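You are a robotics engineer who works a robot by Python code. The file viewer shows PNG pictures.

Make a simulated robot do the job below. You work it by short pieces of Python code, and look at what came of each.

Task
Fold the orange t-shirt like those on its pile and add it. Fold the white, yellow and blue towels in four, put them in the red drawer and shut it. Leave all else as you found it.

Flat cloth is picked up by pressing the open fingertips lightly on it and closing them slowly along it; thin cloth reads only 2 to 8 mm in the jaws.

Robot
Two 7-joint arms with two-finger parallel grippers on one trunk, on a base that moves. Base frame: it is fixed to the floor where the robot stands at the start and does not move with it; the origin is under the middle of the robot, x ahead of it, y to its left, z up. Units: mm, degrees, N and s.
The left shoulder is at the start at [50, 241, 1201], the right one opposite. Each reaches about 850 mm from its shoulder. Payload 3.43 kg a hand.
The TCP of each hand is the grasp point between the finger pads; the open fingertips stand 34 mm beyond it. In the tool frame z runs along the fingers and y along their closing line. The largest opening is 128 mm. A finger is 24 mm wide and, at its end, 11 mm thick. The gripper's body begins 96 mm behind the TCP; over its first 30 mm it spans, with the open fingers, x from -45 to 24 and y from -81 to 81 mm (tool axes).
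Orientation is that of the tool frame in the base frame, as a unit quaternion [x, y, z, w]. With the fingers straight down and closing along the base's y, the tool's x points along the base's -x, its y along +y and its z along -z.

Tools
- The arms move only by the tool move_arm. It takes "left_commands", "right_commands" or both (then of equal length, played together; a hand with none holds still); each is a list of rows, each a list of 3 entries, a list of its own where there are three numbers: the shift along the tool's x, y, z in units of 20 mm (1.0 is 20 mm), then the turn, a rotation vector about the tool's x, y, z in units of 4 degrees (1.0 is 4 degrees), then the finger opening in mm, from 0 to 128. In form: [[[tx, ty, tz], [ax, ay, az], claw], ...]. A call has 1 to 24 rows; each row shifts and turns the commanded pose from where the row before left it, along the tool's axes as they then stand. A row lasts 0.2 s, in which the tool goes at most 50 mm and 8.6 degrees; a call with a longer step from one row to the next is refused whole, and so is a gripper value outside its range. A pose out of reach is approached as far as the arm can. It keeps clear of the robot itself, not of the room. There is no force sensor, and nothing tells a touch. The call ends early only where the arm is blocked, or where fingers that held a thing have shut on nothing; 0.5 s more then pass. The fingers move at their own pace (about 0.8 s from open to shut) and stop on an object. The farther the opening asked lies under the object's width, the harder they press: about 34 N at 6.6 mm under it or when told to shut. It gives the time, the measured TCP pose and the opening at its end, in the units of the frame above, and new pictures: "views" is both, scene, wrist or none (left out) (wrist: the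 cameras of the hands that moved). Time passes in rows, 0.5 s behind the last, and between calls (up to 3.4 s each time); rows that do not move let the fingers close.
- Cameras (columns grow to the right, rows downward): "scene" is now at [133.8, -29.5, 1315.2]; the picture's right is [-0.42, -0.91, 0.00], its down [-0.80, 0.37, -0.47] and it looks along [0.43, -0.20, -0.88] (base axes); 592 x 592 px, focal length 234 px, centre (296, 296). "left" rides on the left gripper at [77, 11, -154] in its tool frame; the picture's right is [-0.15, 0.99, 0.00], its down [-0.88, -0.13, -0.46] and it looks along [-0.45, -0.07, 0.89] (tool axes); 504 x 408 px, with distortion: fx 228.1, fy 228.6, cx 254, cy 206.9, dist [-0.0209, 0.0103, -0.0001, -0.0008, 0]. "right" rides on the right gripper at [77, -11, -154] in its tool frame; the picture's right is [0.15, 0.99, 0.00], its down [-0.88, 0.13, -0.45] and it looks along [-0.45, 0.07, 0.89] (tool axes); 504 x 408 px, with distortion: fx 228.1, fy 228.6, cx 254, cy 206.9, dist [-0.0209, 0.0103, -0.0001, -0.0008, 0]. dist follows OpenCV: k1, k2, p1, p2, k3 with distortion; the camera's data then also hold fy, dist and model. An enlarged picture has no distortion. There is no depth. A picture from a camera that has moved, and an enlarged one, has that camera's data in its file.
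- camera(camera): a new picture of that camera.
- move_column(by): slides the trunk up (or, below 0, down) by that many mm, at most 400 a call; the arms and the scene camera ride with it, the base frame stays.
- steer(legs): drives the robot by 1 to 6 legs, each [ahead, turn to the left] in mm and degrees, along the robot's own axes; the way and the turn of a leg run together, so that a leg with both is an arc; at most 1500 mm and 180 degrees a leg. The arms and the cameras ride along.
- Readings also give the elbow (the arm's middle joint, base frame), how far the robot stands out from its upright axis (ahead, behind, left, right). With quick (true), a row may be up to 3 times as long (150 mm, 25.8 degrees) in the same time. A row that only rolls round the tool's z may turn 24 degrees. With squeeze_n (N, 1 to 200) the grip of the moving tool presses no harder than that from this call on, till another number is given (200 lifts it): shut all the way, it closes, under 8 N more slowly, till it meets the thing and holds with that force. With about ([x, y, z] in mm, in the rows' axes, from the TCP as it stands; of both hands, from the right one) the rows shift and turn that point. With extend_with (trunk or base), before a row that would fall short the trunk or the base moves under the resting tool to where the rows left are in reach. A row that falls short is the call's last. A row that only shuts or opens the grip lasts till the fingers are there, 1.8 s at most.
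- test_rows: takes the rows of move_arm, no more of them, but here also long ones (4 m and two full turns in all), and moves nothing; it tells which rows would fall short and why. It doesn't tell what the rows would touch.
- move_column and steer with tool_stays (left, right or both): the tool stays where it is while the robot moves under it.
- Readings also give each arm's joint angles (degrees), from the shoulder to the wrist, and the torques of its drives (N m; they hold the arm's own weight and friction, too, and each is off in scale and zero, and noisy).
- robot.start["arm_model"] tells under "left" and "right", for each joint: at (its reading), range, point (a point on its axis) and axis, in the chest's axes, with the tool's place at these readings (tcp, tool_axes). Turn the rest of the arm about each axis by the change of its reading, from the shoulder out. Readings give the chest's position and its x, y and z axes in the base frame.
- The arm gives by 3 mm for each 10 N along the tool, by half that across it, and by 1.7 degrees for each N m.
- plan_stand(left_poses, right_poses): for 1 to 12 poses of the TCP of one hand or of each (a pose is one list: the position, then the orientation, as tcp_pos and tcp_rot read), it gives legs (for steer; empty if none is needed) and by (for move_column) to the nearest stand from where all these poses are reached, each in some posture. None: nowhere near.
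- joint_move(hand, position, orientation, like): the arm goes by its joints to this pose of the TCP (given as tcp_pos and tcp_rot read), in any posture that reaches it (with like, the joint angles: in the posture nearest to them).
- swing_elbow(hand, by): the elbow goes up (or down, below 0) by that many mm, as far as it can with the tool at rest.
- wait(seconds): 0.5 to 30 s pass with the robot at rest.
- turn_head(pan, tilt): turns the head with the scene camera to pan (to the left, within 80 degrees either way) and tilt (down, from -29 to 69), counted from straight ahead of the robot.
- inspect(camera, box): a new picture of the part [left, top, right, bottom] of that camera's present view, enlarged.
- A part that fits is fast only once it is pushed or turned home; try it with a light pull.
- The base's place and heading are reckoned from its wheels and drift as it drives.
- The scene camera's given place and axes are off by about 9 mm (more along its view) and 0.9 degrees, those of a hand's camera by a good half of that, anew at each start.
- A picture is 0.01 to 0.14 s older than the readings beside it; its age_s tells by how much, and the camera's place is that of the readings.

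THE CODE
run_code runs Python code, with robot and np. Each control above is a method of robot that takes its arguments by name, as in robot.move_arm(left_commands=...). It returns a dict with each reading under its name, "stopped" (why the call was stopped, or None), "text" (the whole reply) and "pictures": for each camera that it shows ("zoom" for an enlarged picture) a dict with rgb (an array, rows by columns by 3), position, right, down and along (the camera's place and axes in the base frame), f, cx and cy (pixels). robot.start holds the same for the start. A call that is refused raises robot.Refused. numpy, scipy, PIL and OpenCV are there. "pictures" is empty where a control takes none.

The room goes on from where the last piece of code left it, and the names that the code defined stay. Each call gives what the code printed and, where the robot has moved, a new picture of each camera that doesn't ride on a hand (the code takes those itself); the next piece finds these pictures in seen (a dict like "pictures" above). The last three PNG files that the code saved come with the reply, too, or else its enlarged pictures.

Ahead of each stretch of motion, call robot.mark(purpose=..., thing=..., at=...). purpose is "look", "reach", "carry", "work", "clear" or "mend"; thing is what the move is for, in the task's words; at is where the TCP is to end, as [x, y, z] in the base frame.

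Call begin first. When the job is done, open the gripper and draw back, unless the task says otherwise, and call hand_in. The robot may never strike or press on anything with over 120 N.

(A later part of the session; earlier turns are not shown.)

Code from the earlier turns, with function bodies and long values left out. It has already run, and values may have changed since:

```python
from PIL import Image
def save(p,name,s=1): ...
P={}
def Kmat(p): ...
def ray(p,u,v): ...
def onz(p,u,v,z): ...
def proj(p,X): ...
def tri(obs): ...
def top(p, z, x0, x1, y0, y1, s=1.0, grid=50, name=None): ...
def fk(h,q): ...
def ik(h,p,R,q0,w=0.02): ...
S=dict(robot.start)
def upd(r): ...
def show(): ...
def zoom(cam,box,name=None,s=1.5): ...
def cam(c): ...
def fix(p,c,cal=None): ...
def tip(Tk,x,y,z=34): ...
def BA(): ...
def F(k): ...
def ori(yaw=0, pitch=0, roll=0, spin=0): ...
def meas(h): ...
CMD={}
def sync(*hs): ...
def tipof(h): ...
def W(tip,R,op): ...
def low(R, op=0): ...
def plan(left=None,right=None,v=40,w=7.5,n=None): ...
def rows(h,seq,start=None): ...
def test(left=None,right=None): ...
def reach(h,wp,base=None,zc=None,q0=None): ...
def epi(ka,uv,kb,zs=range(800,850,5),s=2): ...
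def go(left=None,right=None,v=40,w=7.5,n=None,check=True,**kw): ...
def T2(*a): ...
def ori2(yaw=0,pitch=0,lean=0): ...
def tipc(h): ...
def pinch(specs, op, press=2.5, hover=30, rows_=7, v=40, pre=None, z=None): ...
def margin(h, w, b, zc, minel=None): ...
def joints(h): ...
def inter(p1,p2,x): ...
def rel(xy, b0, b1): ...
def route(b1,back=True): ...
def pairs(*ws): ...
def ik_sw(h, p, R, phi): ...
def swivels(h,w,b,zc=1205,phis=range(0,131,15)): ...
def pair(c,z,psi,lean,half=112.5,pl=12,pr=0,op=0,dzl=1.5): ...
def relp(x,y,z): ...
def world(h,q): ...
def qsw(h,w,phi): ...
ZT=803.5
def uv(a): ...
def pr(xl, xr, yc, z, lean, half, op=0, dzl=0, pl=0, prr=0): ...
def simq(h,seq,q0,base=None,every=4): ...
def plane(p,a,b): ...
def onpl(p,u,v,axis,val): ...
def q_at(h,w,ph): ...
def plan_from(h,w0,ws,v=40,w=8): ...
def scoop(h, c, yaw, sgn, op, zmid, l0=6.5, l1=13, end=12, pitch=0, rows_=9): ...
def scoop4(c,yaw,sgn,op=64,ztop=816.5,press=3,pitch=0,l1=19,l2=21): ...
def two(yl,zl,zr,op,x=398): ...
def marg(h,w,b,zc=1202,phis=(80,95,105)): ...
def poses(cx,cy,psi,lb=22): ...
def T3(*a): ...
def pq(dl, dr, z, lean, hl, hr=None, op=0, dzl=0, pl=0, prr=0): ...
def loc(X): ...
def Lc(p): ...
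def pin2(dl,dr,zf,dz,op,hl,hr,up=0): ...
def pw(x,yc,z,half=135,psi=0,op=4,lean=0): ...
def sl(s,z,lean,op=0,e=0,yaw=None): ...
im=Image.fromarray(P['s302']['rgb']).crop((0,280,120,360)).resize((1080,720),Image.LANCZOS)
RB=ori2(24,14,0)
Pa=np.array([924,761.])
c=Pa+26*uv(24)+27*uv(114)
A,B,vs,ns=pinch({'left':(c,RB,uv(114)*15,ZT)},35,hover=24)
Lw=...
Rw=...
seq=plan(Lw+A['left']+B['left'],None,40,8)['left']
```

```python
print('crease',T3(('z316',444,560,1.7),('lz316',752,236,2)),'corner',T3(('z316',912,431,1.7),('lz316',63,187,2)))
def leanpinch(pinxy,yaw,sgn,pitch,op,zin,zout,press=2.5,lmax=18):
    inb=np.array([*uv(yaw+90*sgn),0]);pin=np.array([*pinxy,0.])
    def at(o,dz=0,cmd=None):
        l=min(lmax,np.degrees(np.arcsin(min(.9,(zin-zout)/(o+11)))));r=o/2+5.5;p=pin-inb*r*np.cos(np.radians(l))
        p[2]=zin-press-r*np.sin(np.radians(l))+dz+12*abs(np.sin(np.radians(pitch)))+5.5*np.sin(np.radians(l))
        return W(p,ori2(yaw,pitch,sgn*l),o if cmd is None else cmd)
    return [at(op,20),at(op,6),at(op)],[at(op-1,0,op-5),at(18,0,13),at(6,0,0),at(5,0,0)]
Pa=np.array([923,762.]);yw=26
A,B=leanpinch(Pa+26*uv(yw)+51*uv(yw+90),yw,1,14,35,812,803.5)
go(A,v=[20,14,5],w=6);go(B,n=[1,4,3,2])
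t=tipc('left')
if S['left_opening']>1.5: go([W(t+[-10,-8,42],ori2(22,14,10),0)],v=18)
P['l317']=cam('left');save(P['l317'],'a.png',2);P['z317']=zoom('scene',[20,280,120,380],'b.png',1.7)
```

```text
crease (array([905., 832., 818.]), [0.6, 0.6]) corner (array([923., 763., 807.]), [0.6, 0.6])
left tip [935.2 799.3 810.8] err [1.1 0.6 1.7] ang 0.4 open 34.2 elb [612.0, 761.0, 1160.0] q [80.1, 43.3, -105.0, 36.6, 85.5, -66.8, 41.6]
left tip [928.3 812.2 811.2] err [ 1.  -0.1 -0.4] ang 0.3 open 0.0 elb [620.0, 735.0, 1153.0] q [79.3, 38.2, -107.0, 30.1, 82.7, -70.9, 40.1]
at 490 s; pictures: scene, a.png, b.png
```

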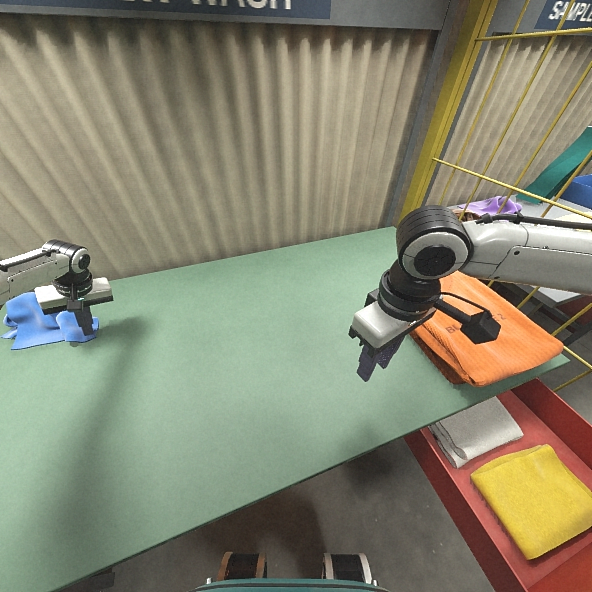

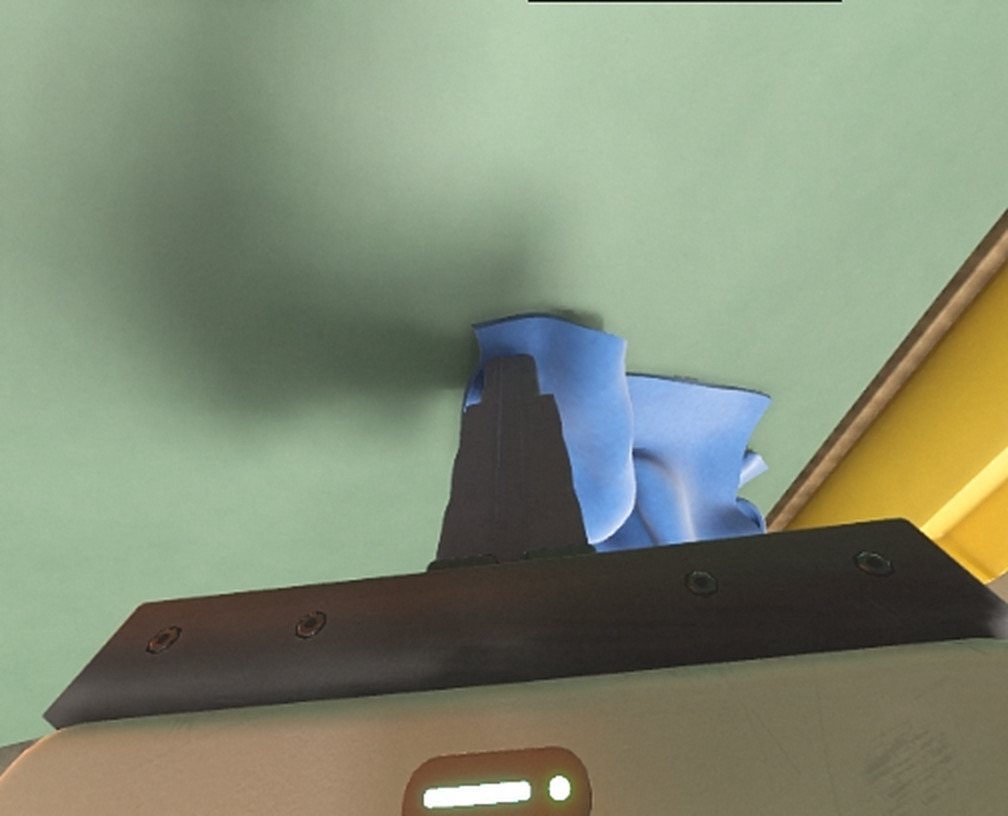

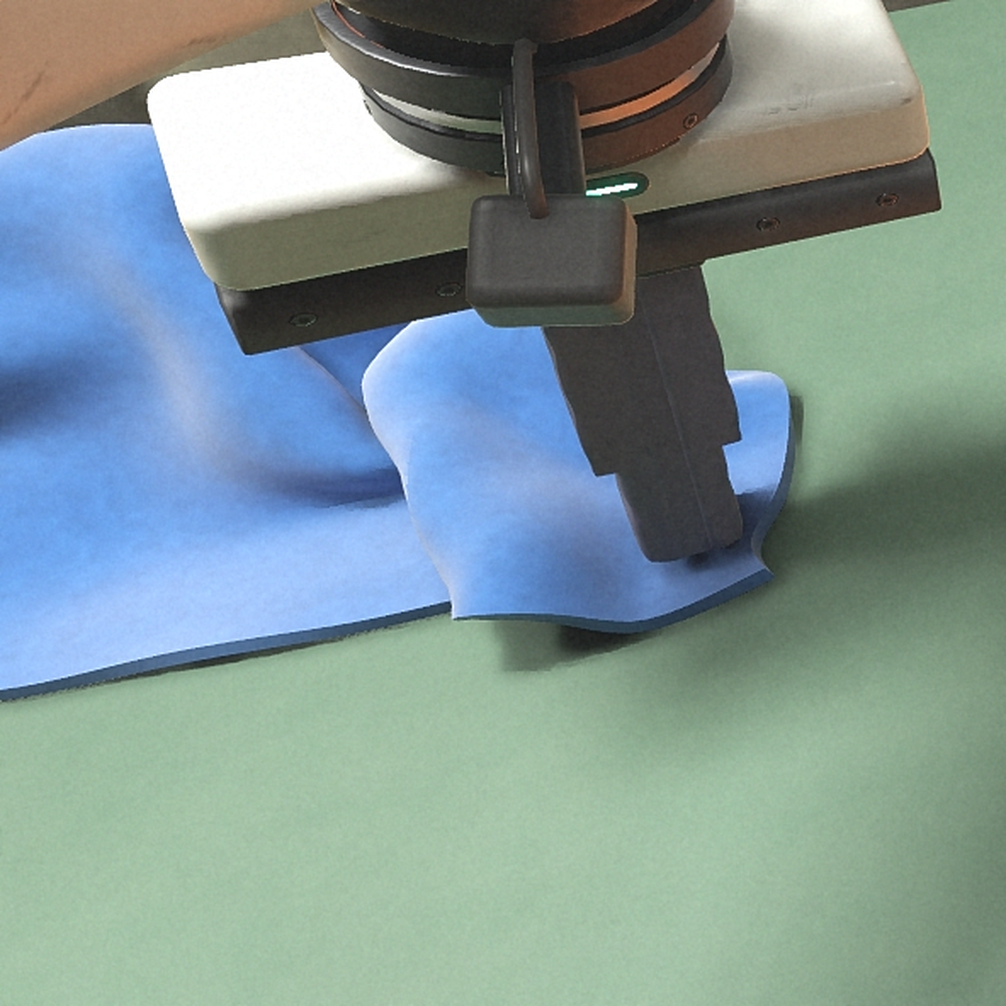

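```python
print('corner',T3(('z317',765,567,1.7),('l317',476,326,2)))
inb=uv(yw+90);org=Pa+26*uv(yw)
def byouter(so,o,l,zlow,cmd=None,pitch=14):
    R=ori2(yw,pitch,l);r=o/2+5.5
    return W((*(org+inb*(so+r*np.cos(np.radians(l)))),zlow+low(R,o)),R,o if cmd is None else cmd)
print(tipc('left'),byouter(39,0,18,804.5)[0]+CMD['left'][1].apply([0,0,34]))
robot.mark(purpose='mend',thing='blue towel, corner',at=[float(a) for a in byouter(-2,35,0,801)[0]])
go([byouter(39,0,14,801),byouter(-4,35,9,801),byouter(-4,35,0,801)],v=[5,10,5],w=5)
P['l318']=cam('left');save(P['l318'],'a.png',2);P['z318']=zoom('scene',[20,280,120,380],'b.png',1.7)
```

```text
corner (array([904., 787., 812.]), [0.9, 0.9])
[927.3 812.4 811.6] [927.  813.2 810.7]
left tip [939.5 790.1 806.6] err [ 1.3 -0.5  2.6] ang 0.4 open 34.6 elb [596.0, 796.0, 1163.9] q [79.9, 50.5, -103.5, 44.2, 91.1, -59.4, 41.4]
at 492 s; pictures: scene, a.png, b.png
```

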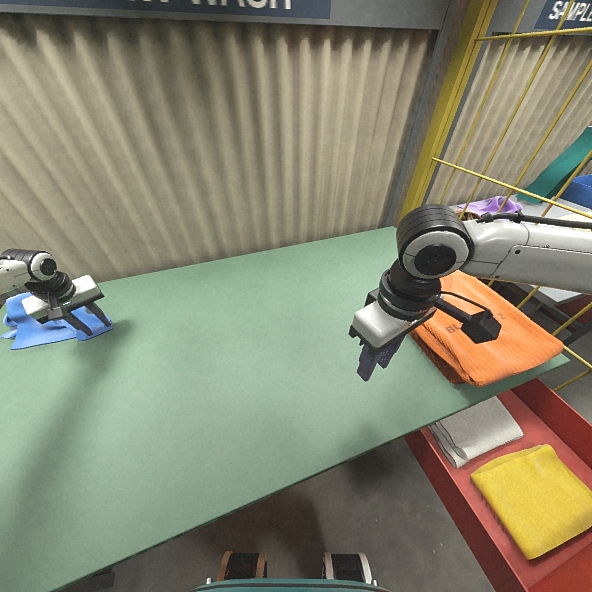

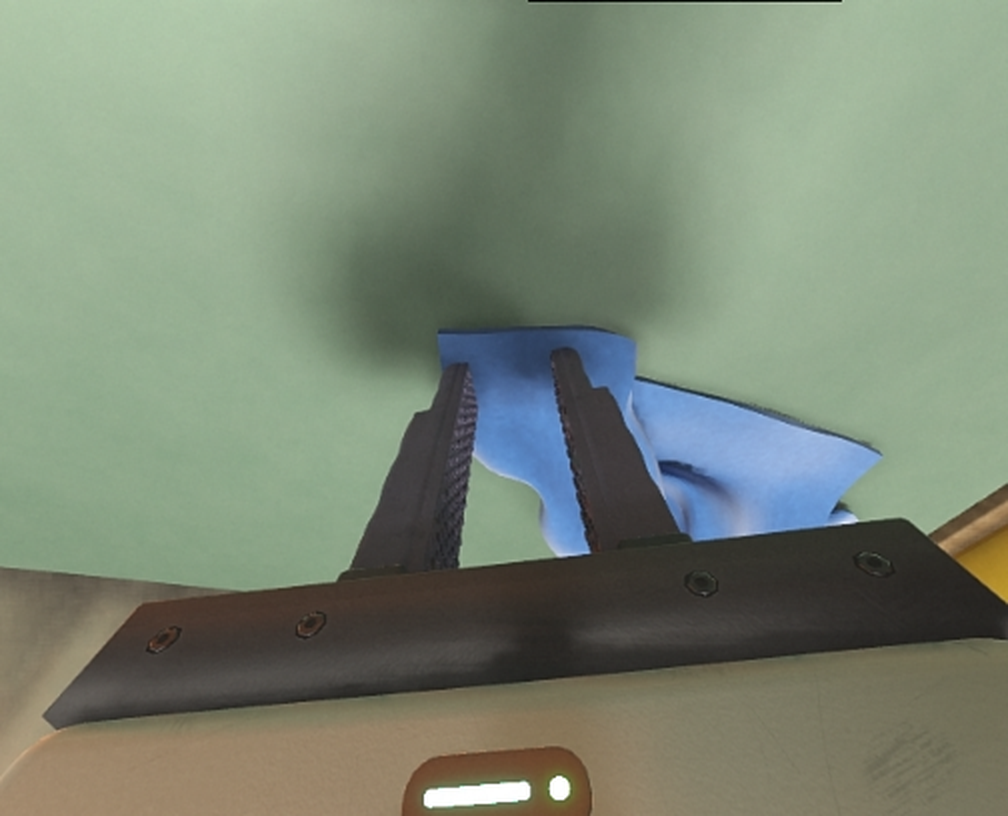

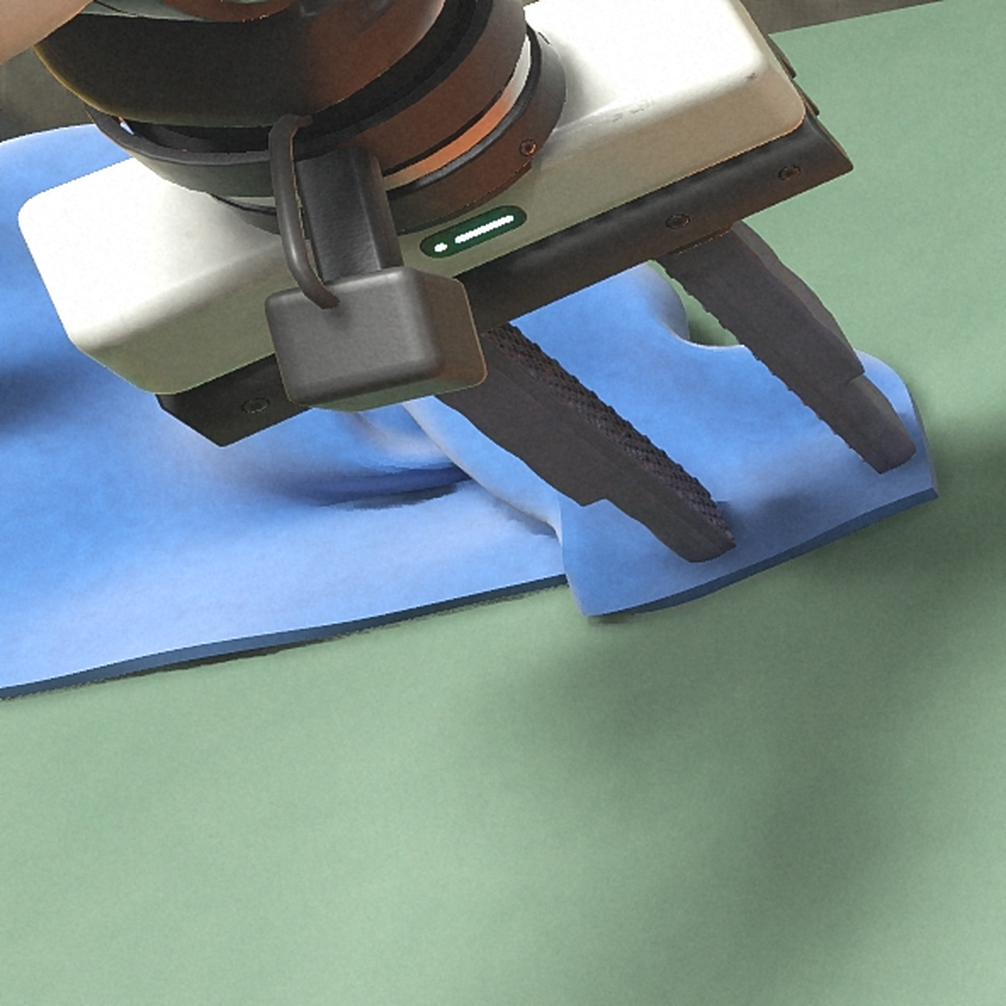

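```python
RB=CMD['left'][1];t=tipc('left')
A,B,vs,ns=pinch({'left':(t[:2],RB,inb*15,ZT)},35,press=2.8)
robot.mark(purpose='reach',thing='blue towel, corner',at=[float(a) for a in B['left'][-1][0]])
go(**B,n=ns)
t=tipc('left')
if S['left_opening']>1.5: go([W(t+[-10,-8,42],ori2(20,14,3),0)],v=18)
P['l319']=cam('left');save(P['l319'],'a.png',2);P['z319']=zoom('scene',[20,280,120,380],'b.png',1.7)
```

```text
left tip [933.7 800.9 806.8] err [ 1.7 -1.9  3.2] ang 0.3 open 4.0 elb [591.0, 805.0, 1164.0] q [79.7, 52.3, -102.8, 45.3, 91.3, -59.5, 40.2]
left tip [922.4 795.4 845.9] err [0.4 0.7 0.4] ang 0.2 open 4.0 elb [582.0, 823.0, 1185.0] q [85.3, 56.6, -103.3, 55.2, 86.4, -65.1, 39.9]
at 495 s; pictures: scene, a.png, b.png
```

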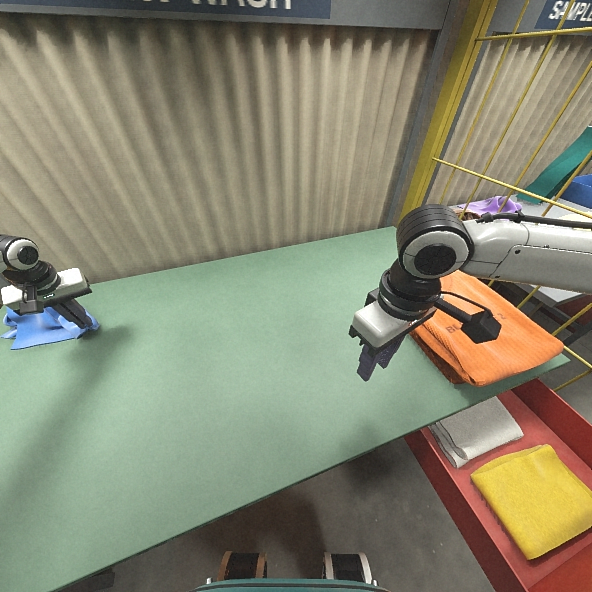

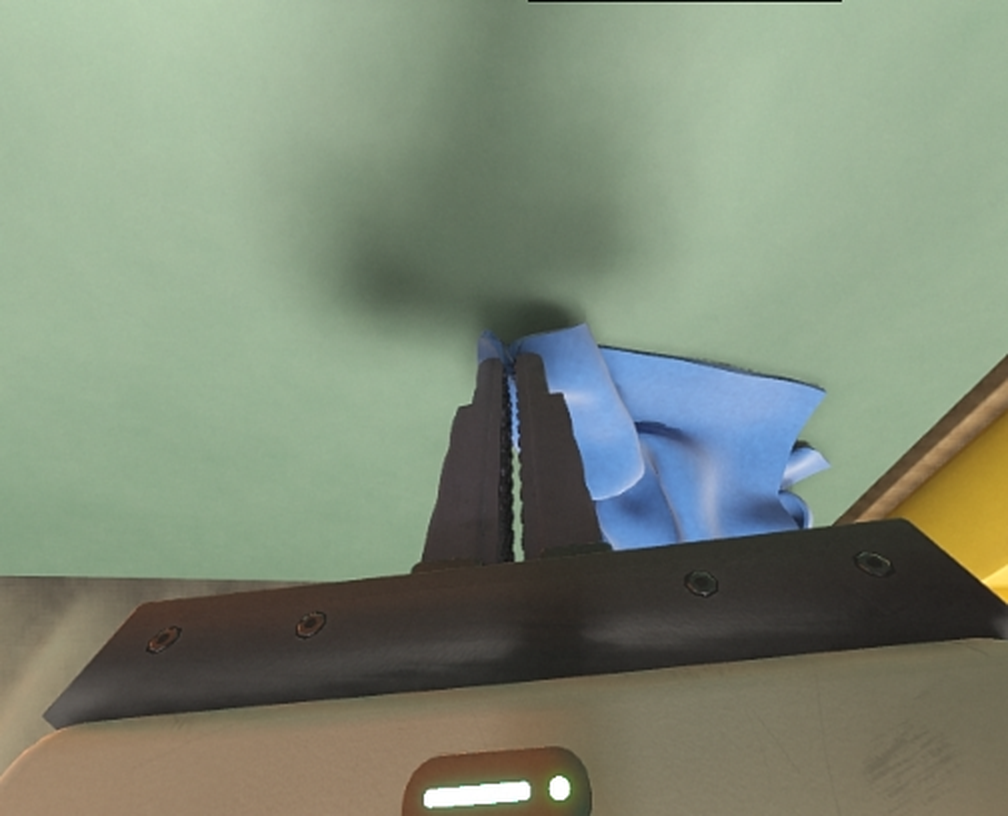

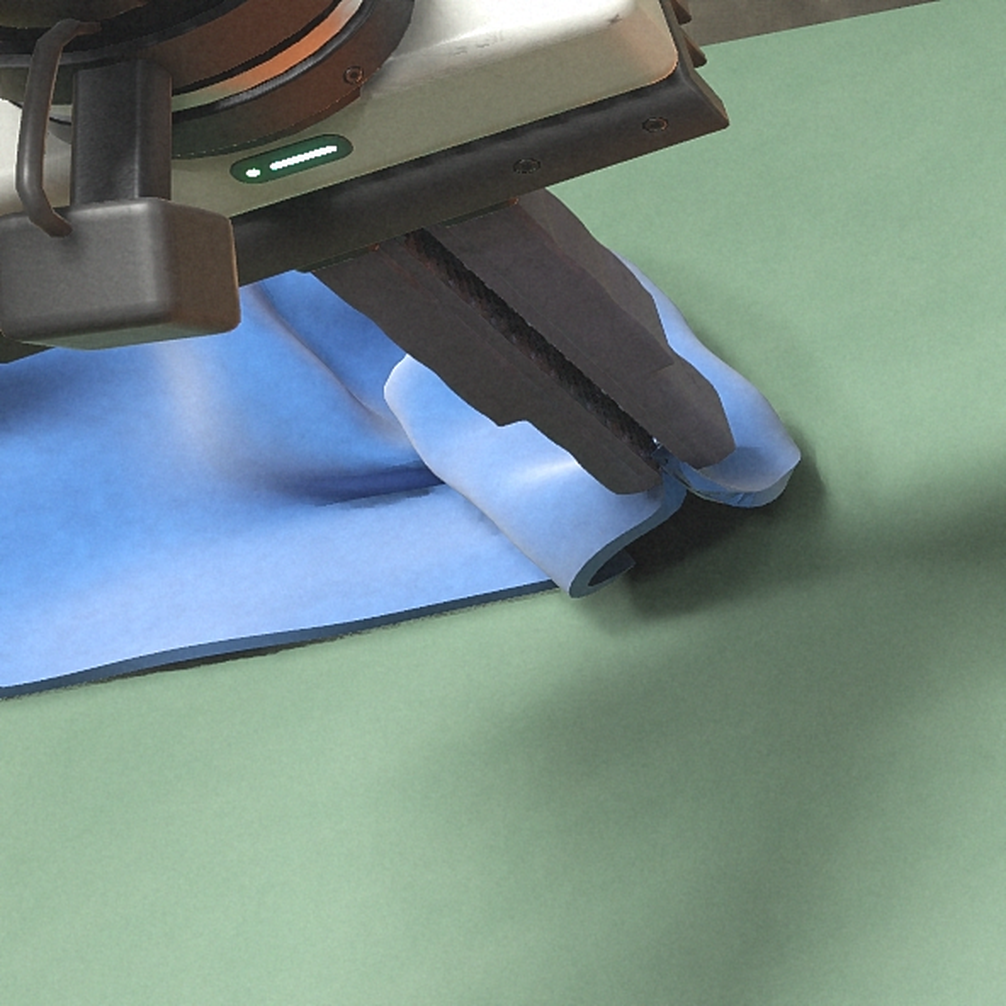

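```python
Lw=[W((885,775,950),ori2(-10,16,8),0),W((820,715,1070),ori2(-45,16,20),0),W((745,610,1185),ori2(-80,8,32),0),W((680,470,1268),ori2(-110,-6,42),0)]
seq=plan(Lw,None,36,7)['left'];simq('left',seq,S['left_joint angles'],every=3)
robot.mark(purpose='carry',thing='blue towel',at=[float(a) for a in Lw[-1][0]])
go(Lw,v=[26,32,34,28],w=7)
P['s320']=cam('scene');P['l320']=cam('left');P['r320']=cam('right')
save(P['s320'],'a.png',2);save(P['l320'],'b.png',2);save(P['r320'],'c.png',2)
```

```text
2 [900. 783. 908.] e0 [  94.   66. -103.   73.   81.  -71.   29.] m44 j3 [ 551.  861. 1210.]
5 [874. 765. 970.] e0 [100.  72. -99.  87.  79. -78.  17.] m37 j6 [ 524.  886. 1221.]
8 [ 842.  735. 1030.] e0 [104.  77. -94. 100.  77. -85.   6.] m30 j6 [ 504.  901. 1227.]
11 [ 805.  694. 1093.] e0 [110.  77. -89. 111.  80. -92.  -5.] m22 j6 [ 498.  904. 1236.]
14 [ 760.  631. 1162.] e0 [ 117.   72.  -82.  118.   85. -100.  -13.] m14 j6 [ 515.  887. 1261.]
17 [ 719.  554. 1218.] e0 [ 122.   59.  -77.  121.   90. -105.  -15.] m9 j6 [ 547.  843. 1302.]
20 [ 680.  470. 1268.] e0 [ 127.   43.  -74.  119.   92. -108.  -16.] m7 j6 [ 566.  776. 1355.]
left tip [ 680.7  470.2 1267.7] err [ 0.8  0.2 -0.2] ang 0.4 open 3.6 elb [550.0, 786.0, 1372.0] q [134.1, 44.3, -82.0, 118.7, 94.8, -102.4, -16.3]
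at 500 s; pictures: scene, a.png, b.png, c.png
```

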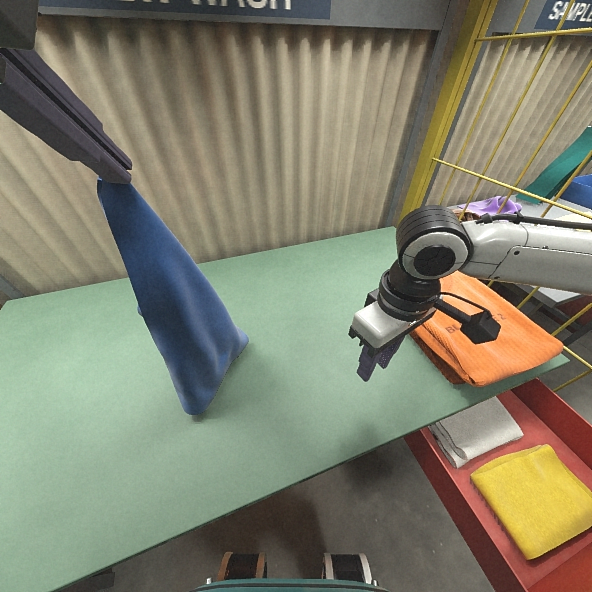

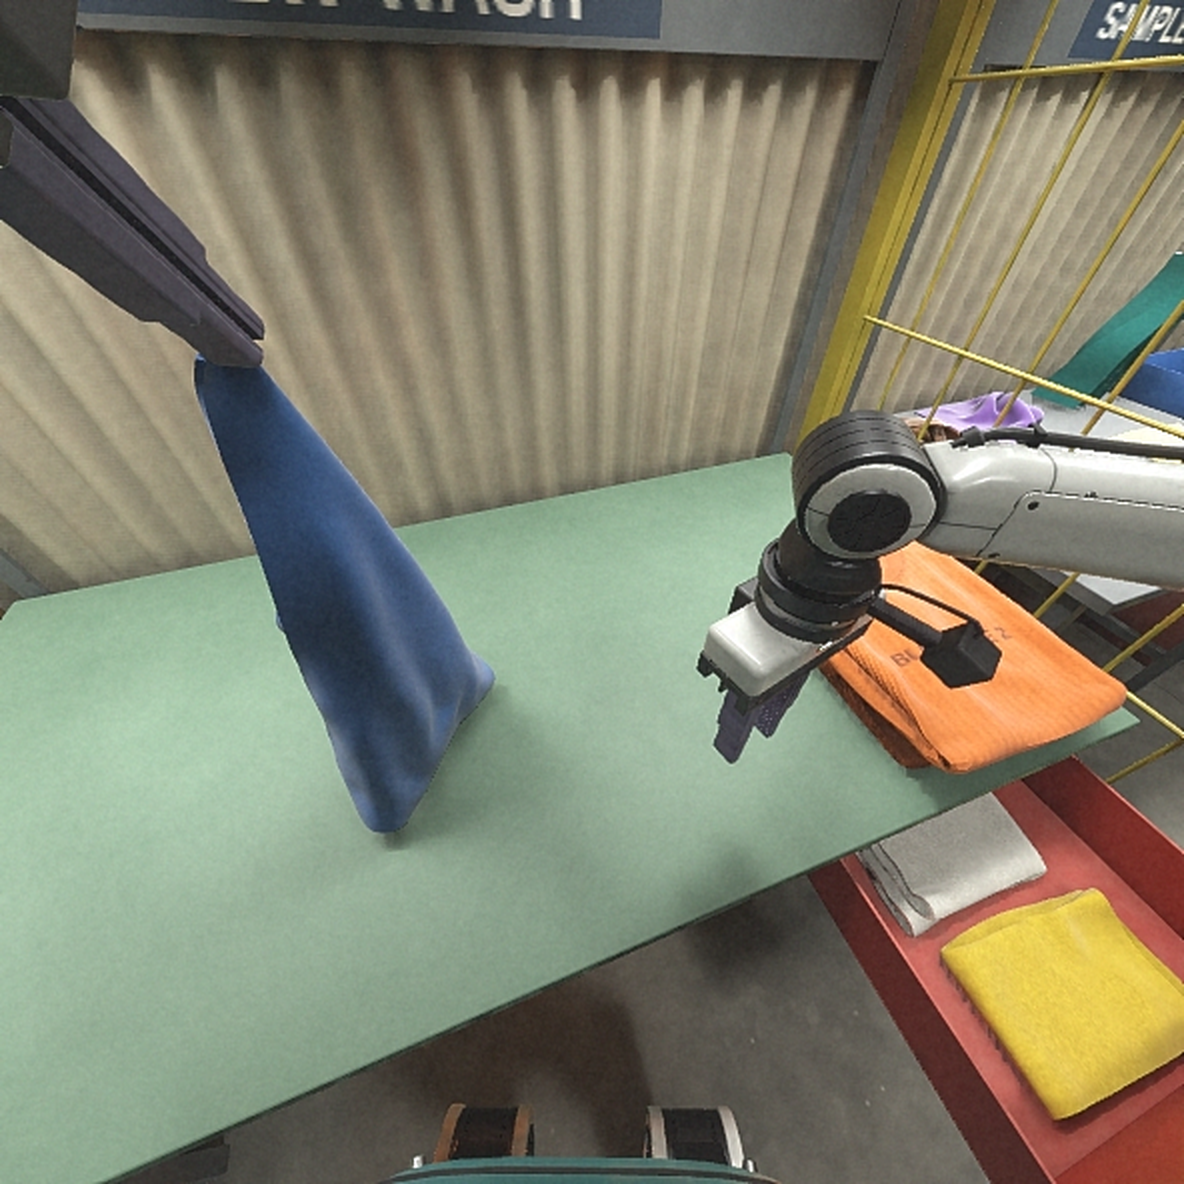

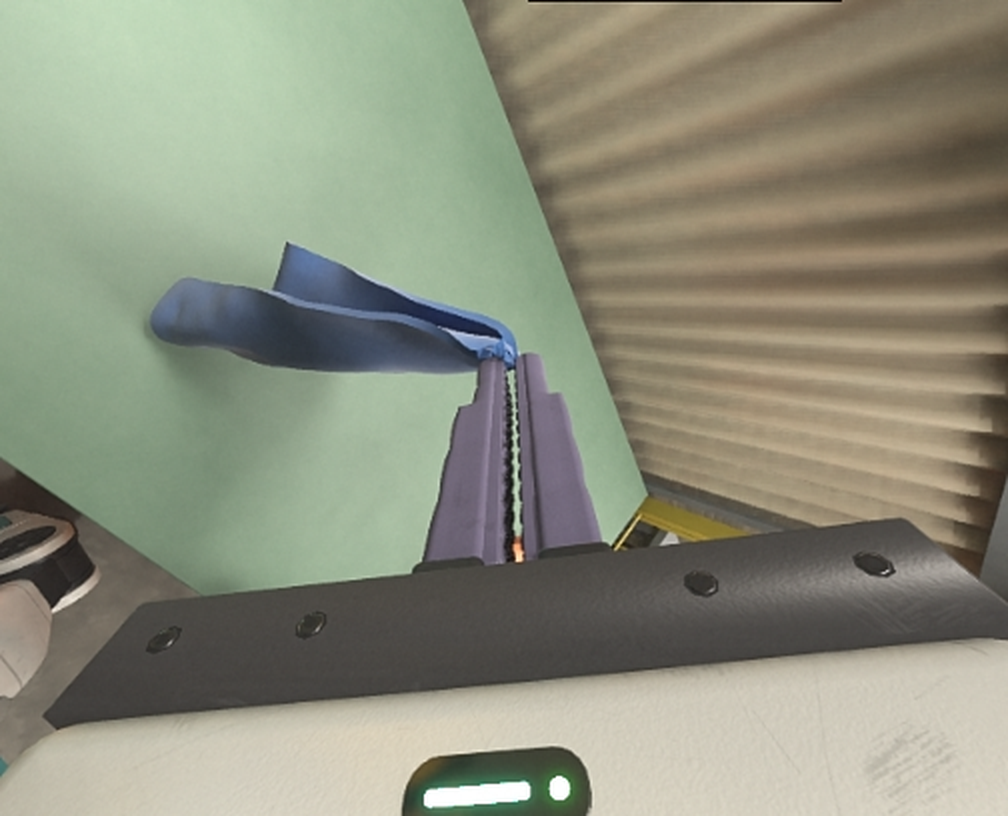

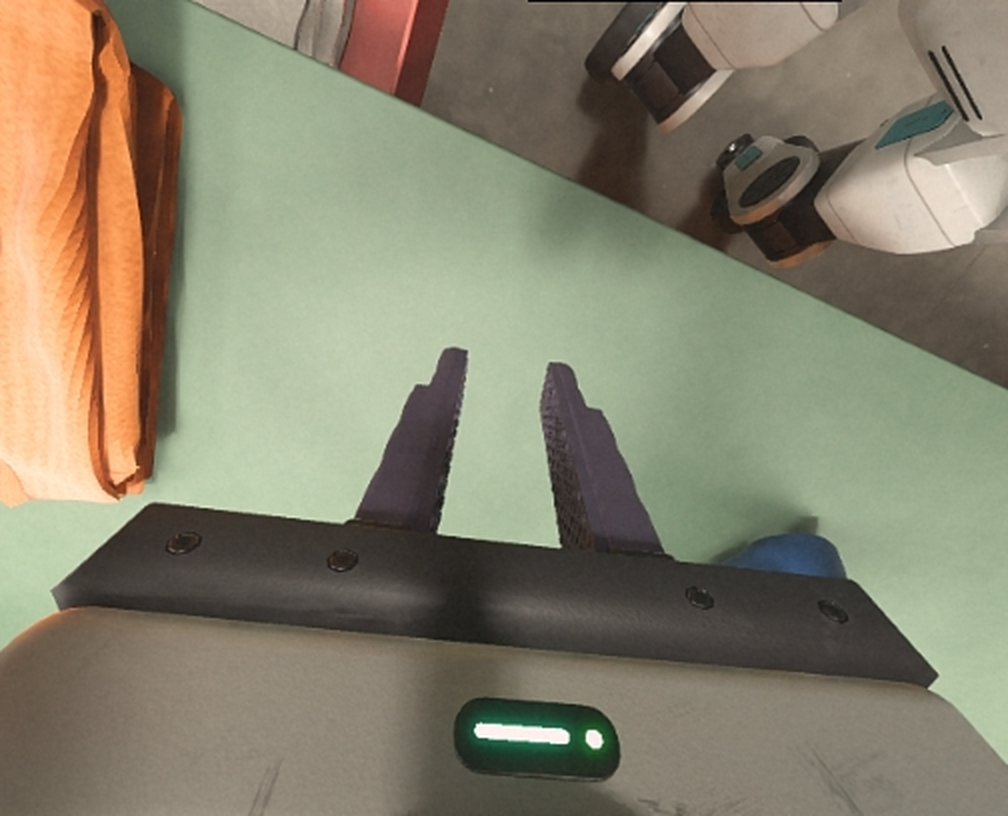

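```python
P['z321']=zoom('scene',[130,295,270,435],'a.png',1.7)
P['lz321']=zoom('left',[60,95,200,225],'b.png',2)
P['rz321']=zoom('right',[340,235,450,310],'c.png',2)
print('Pb',T3(('s320',277,622,2),('l320',288,241,2)))
print('foot',T3(('s320',385,831,2),('l320',152,318,2)))
for z in(805,830,860): print(z,onz(F('s320'),494/2,680/2,z).round(),onz(F('s320'),385/2,831/2,z).round())
```

```text
Pb (array([ 697.,  547., 1052.]), [0.4, 0.4])
foot (array([604., 534., 809.]), [0.7, 0.7])
805 [766. 389. 805.] [607. 535. 805.]
830 [747. 389. 830.] [595. 528. 830.]
860 [725. 388. 860.] [582. 519. 860.]
at 505 s; pictures: a.png, b.png, c.png
```

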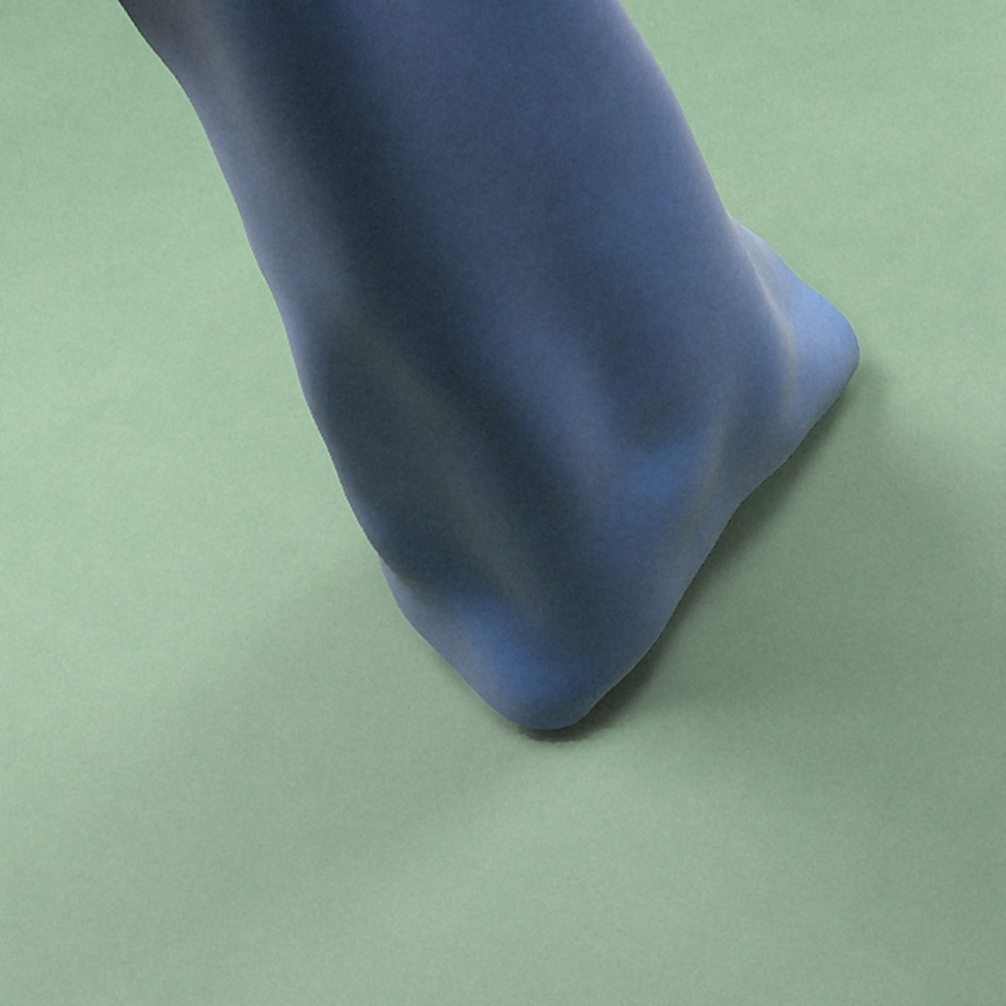

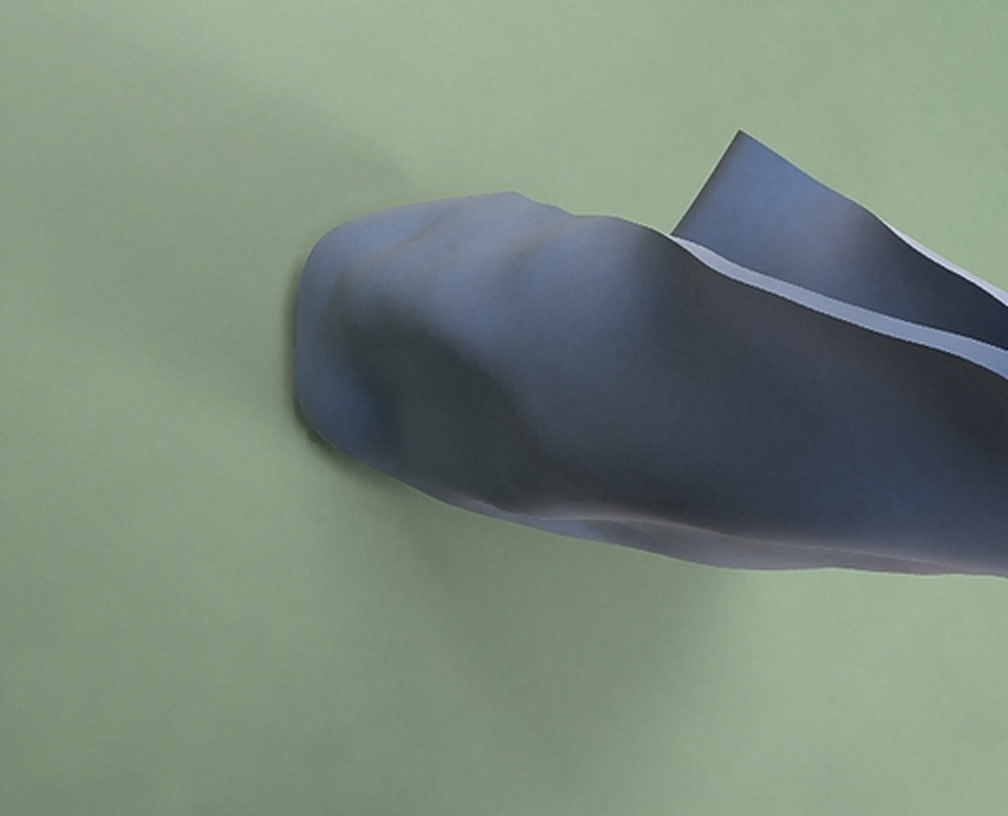

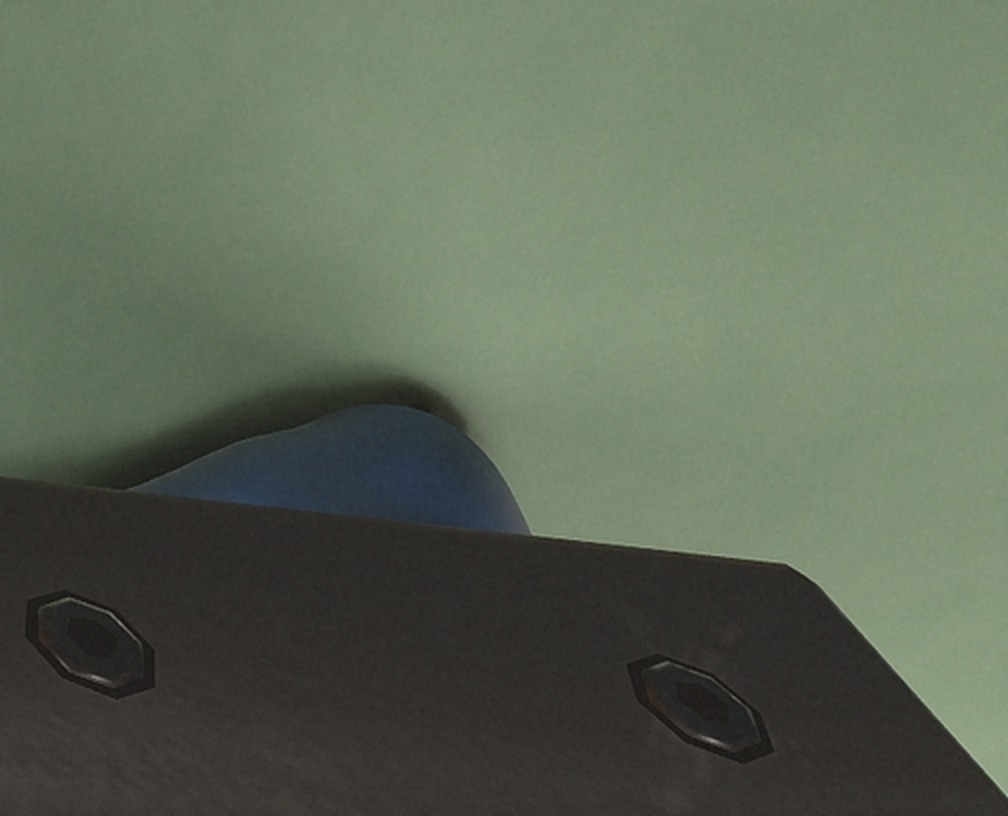

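```python
Lw=[W((682,420,1345),ori2(-110,-4,52),0),W((684,365,1400),ori2(-110,0,60),0)]
seq=plan(Lw,None,24,6)['left'];simq('left',seq,S['left_joint angles'],every=2)
robot.mark(purpose='carry',thing='blue towel, lift it free',at=[float(a) for a in Lw[-1][0]])
go(Lw,v=[24,18],w=6)
P['s322']=cam('scene');P['l322']=cam('left');P['r322']=cam('right')
save(P['s322'],'a.png',2);save(P['l322'],'b.png',2);save(P['r322'],'c.png',2)
```

```text
1 [ 681.  445. 1306.] e0 [ 135.   40.  -79.  115.   92. -103.  -16.] m12 j6 [ 549.  766. 1387.]
3 [ 682.  420. 1345.] e0 [ 136.   35.  -77.  111.   88. -103.  -16.] m11 j6 [ 549.  745. 1400.]
5 [ 683.  392. 1372.] e0 [ 137.   32.  -76.  107.   85. -102.  -17.] m13 j6 [ 548.  727. 1409.]
7 [ 684.  365. 1400.] e0 [ 137.   28.  -75.  103.   81. -100.  -18.] m15 j6 [ 546.  710. 1418.]
left tip [ 684.8  365.1 1400.6] err [0.8 0.2 0.5] ang 0.2 open 3.6 elb [537.0, 716.0, 1424.0] q [140.2, 28.8, -78.7, 103.3, 83.5, -96.8, -17.6]
at 507 s; pictures: scene, a.png, b.png, c.png
```

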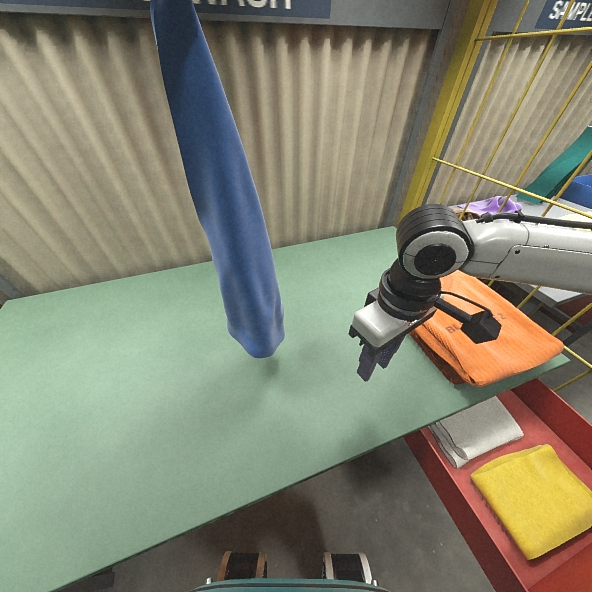

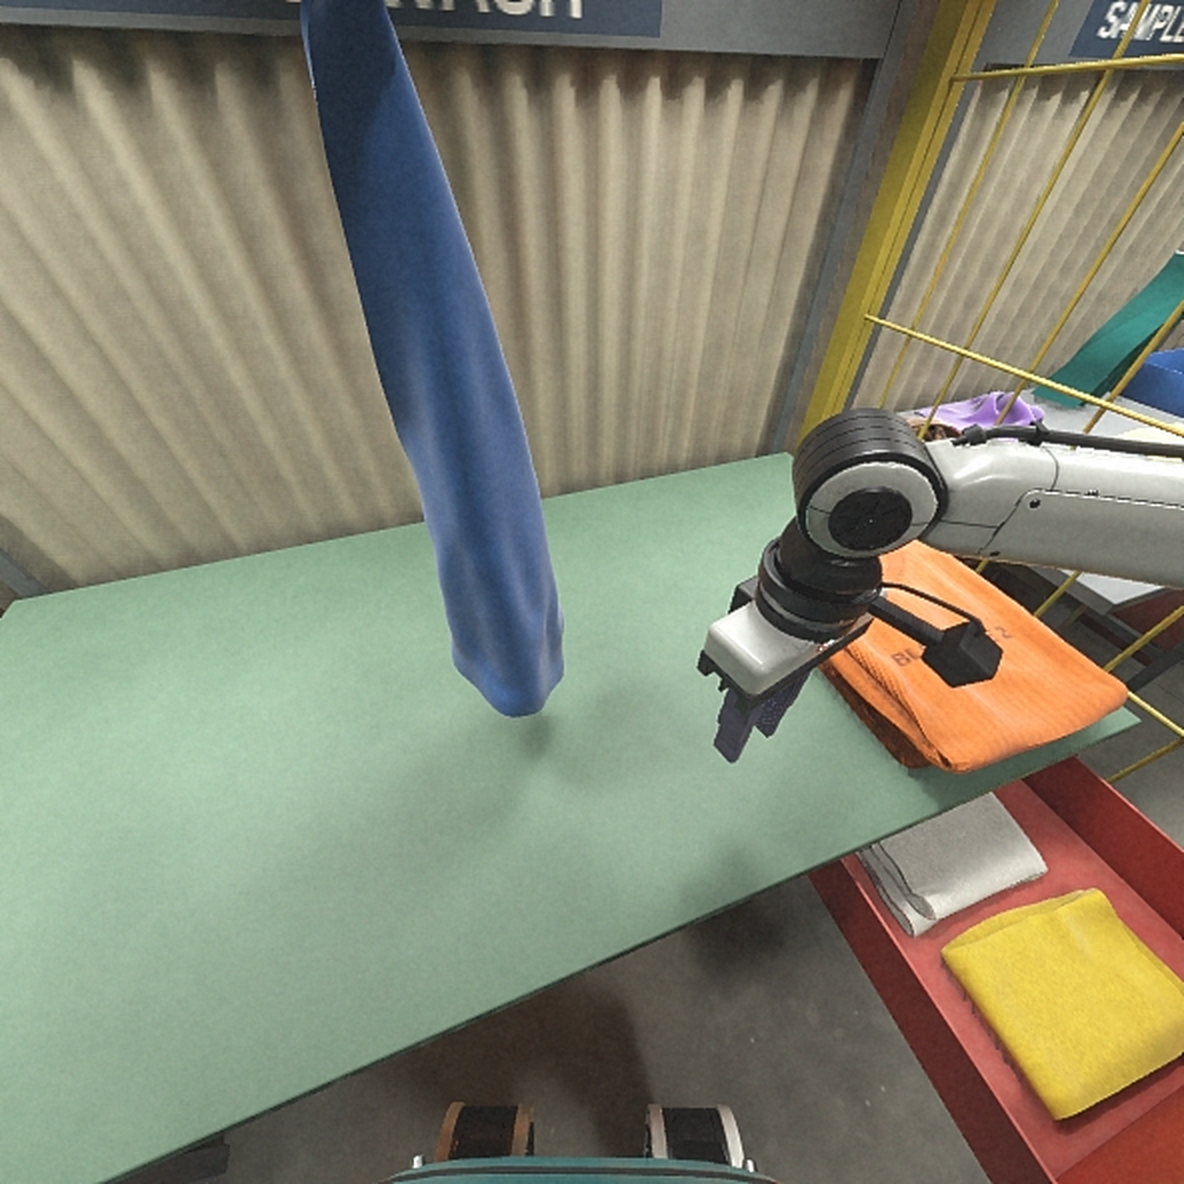

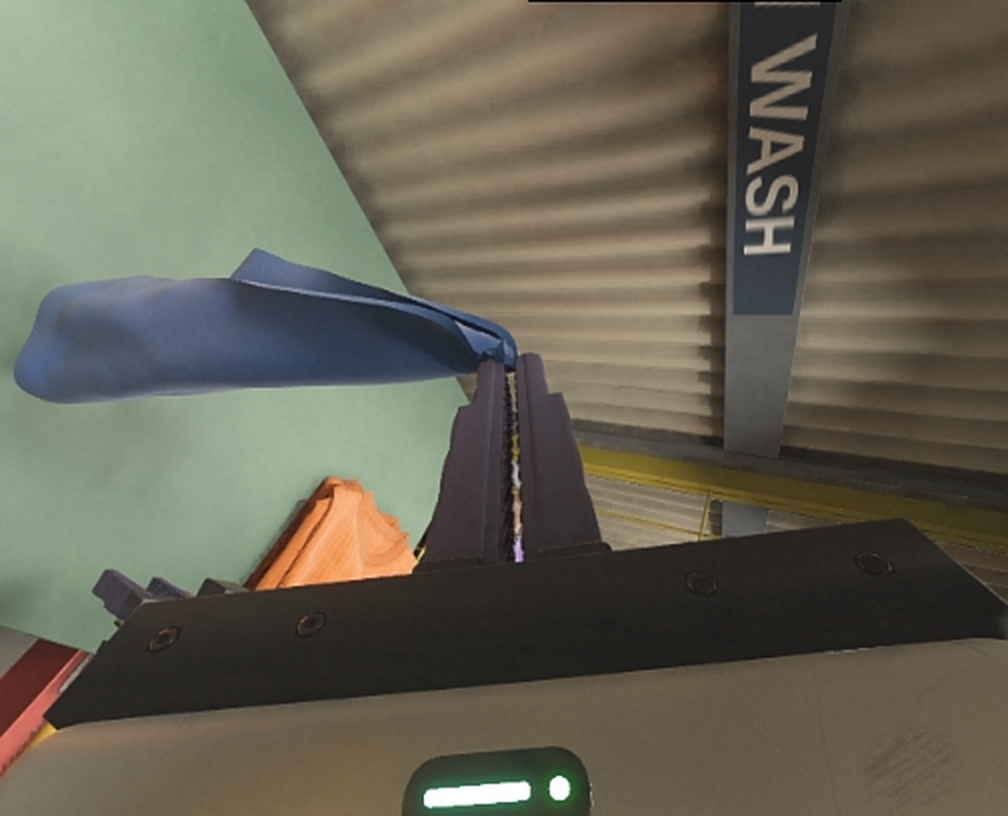

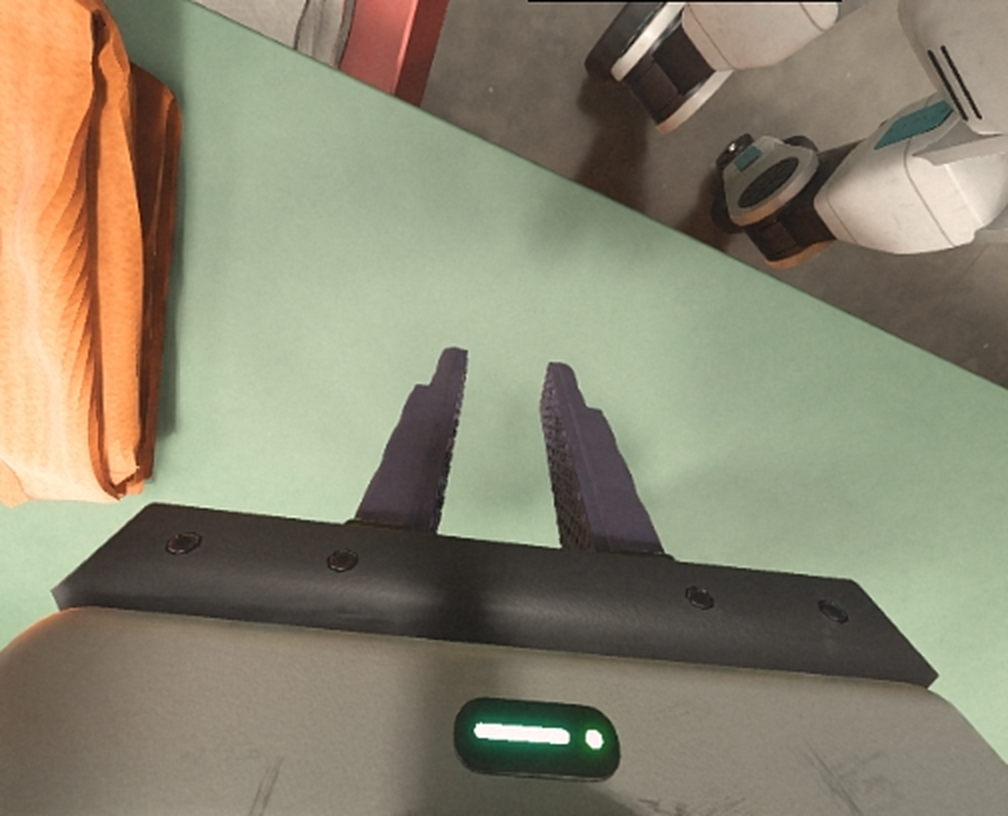

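```python
P['z323']=zoom('scene',[195,260,315,380],'a.png',1.7)
P['lz323']=zoom('left',[0,105,150,225],'b.png',2)
P['s323']=cam('scene');P['l323']=cam('left');save(P['l323'],'c.png',2)
print('foot',T3(('s322',520,716,2),('l322',16,375,2)))
print('kink',T3(('s322',455,665,2),('l322',60,286,2)))
```

```text
foot (array([629., 371., 915.]), [3.2, 3.2])
kink (array([702., 419., 937.]), [4.1, 4.1])
at 511 s; pictures: a.png, b.png, c.png
```

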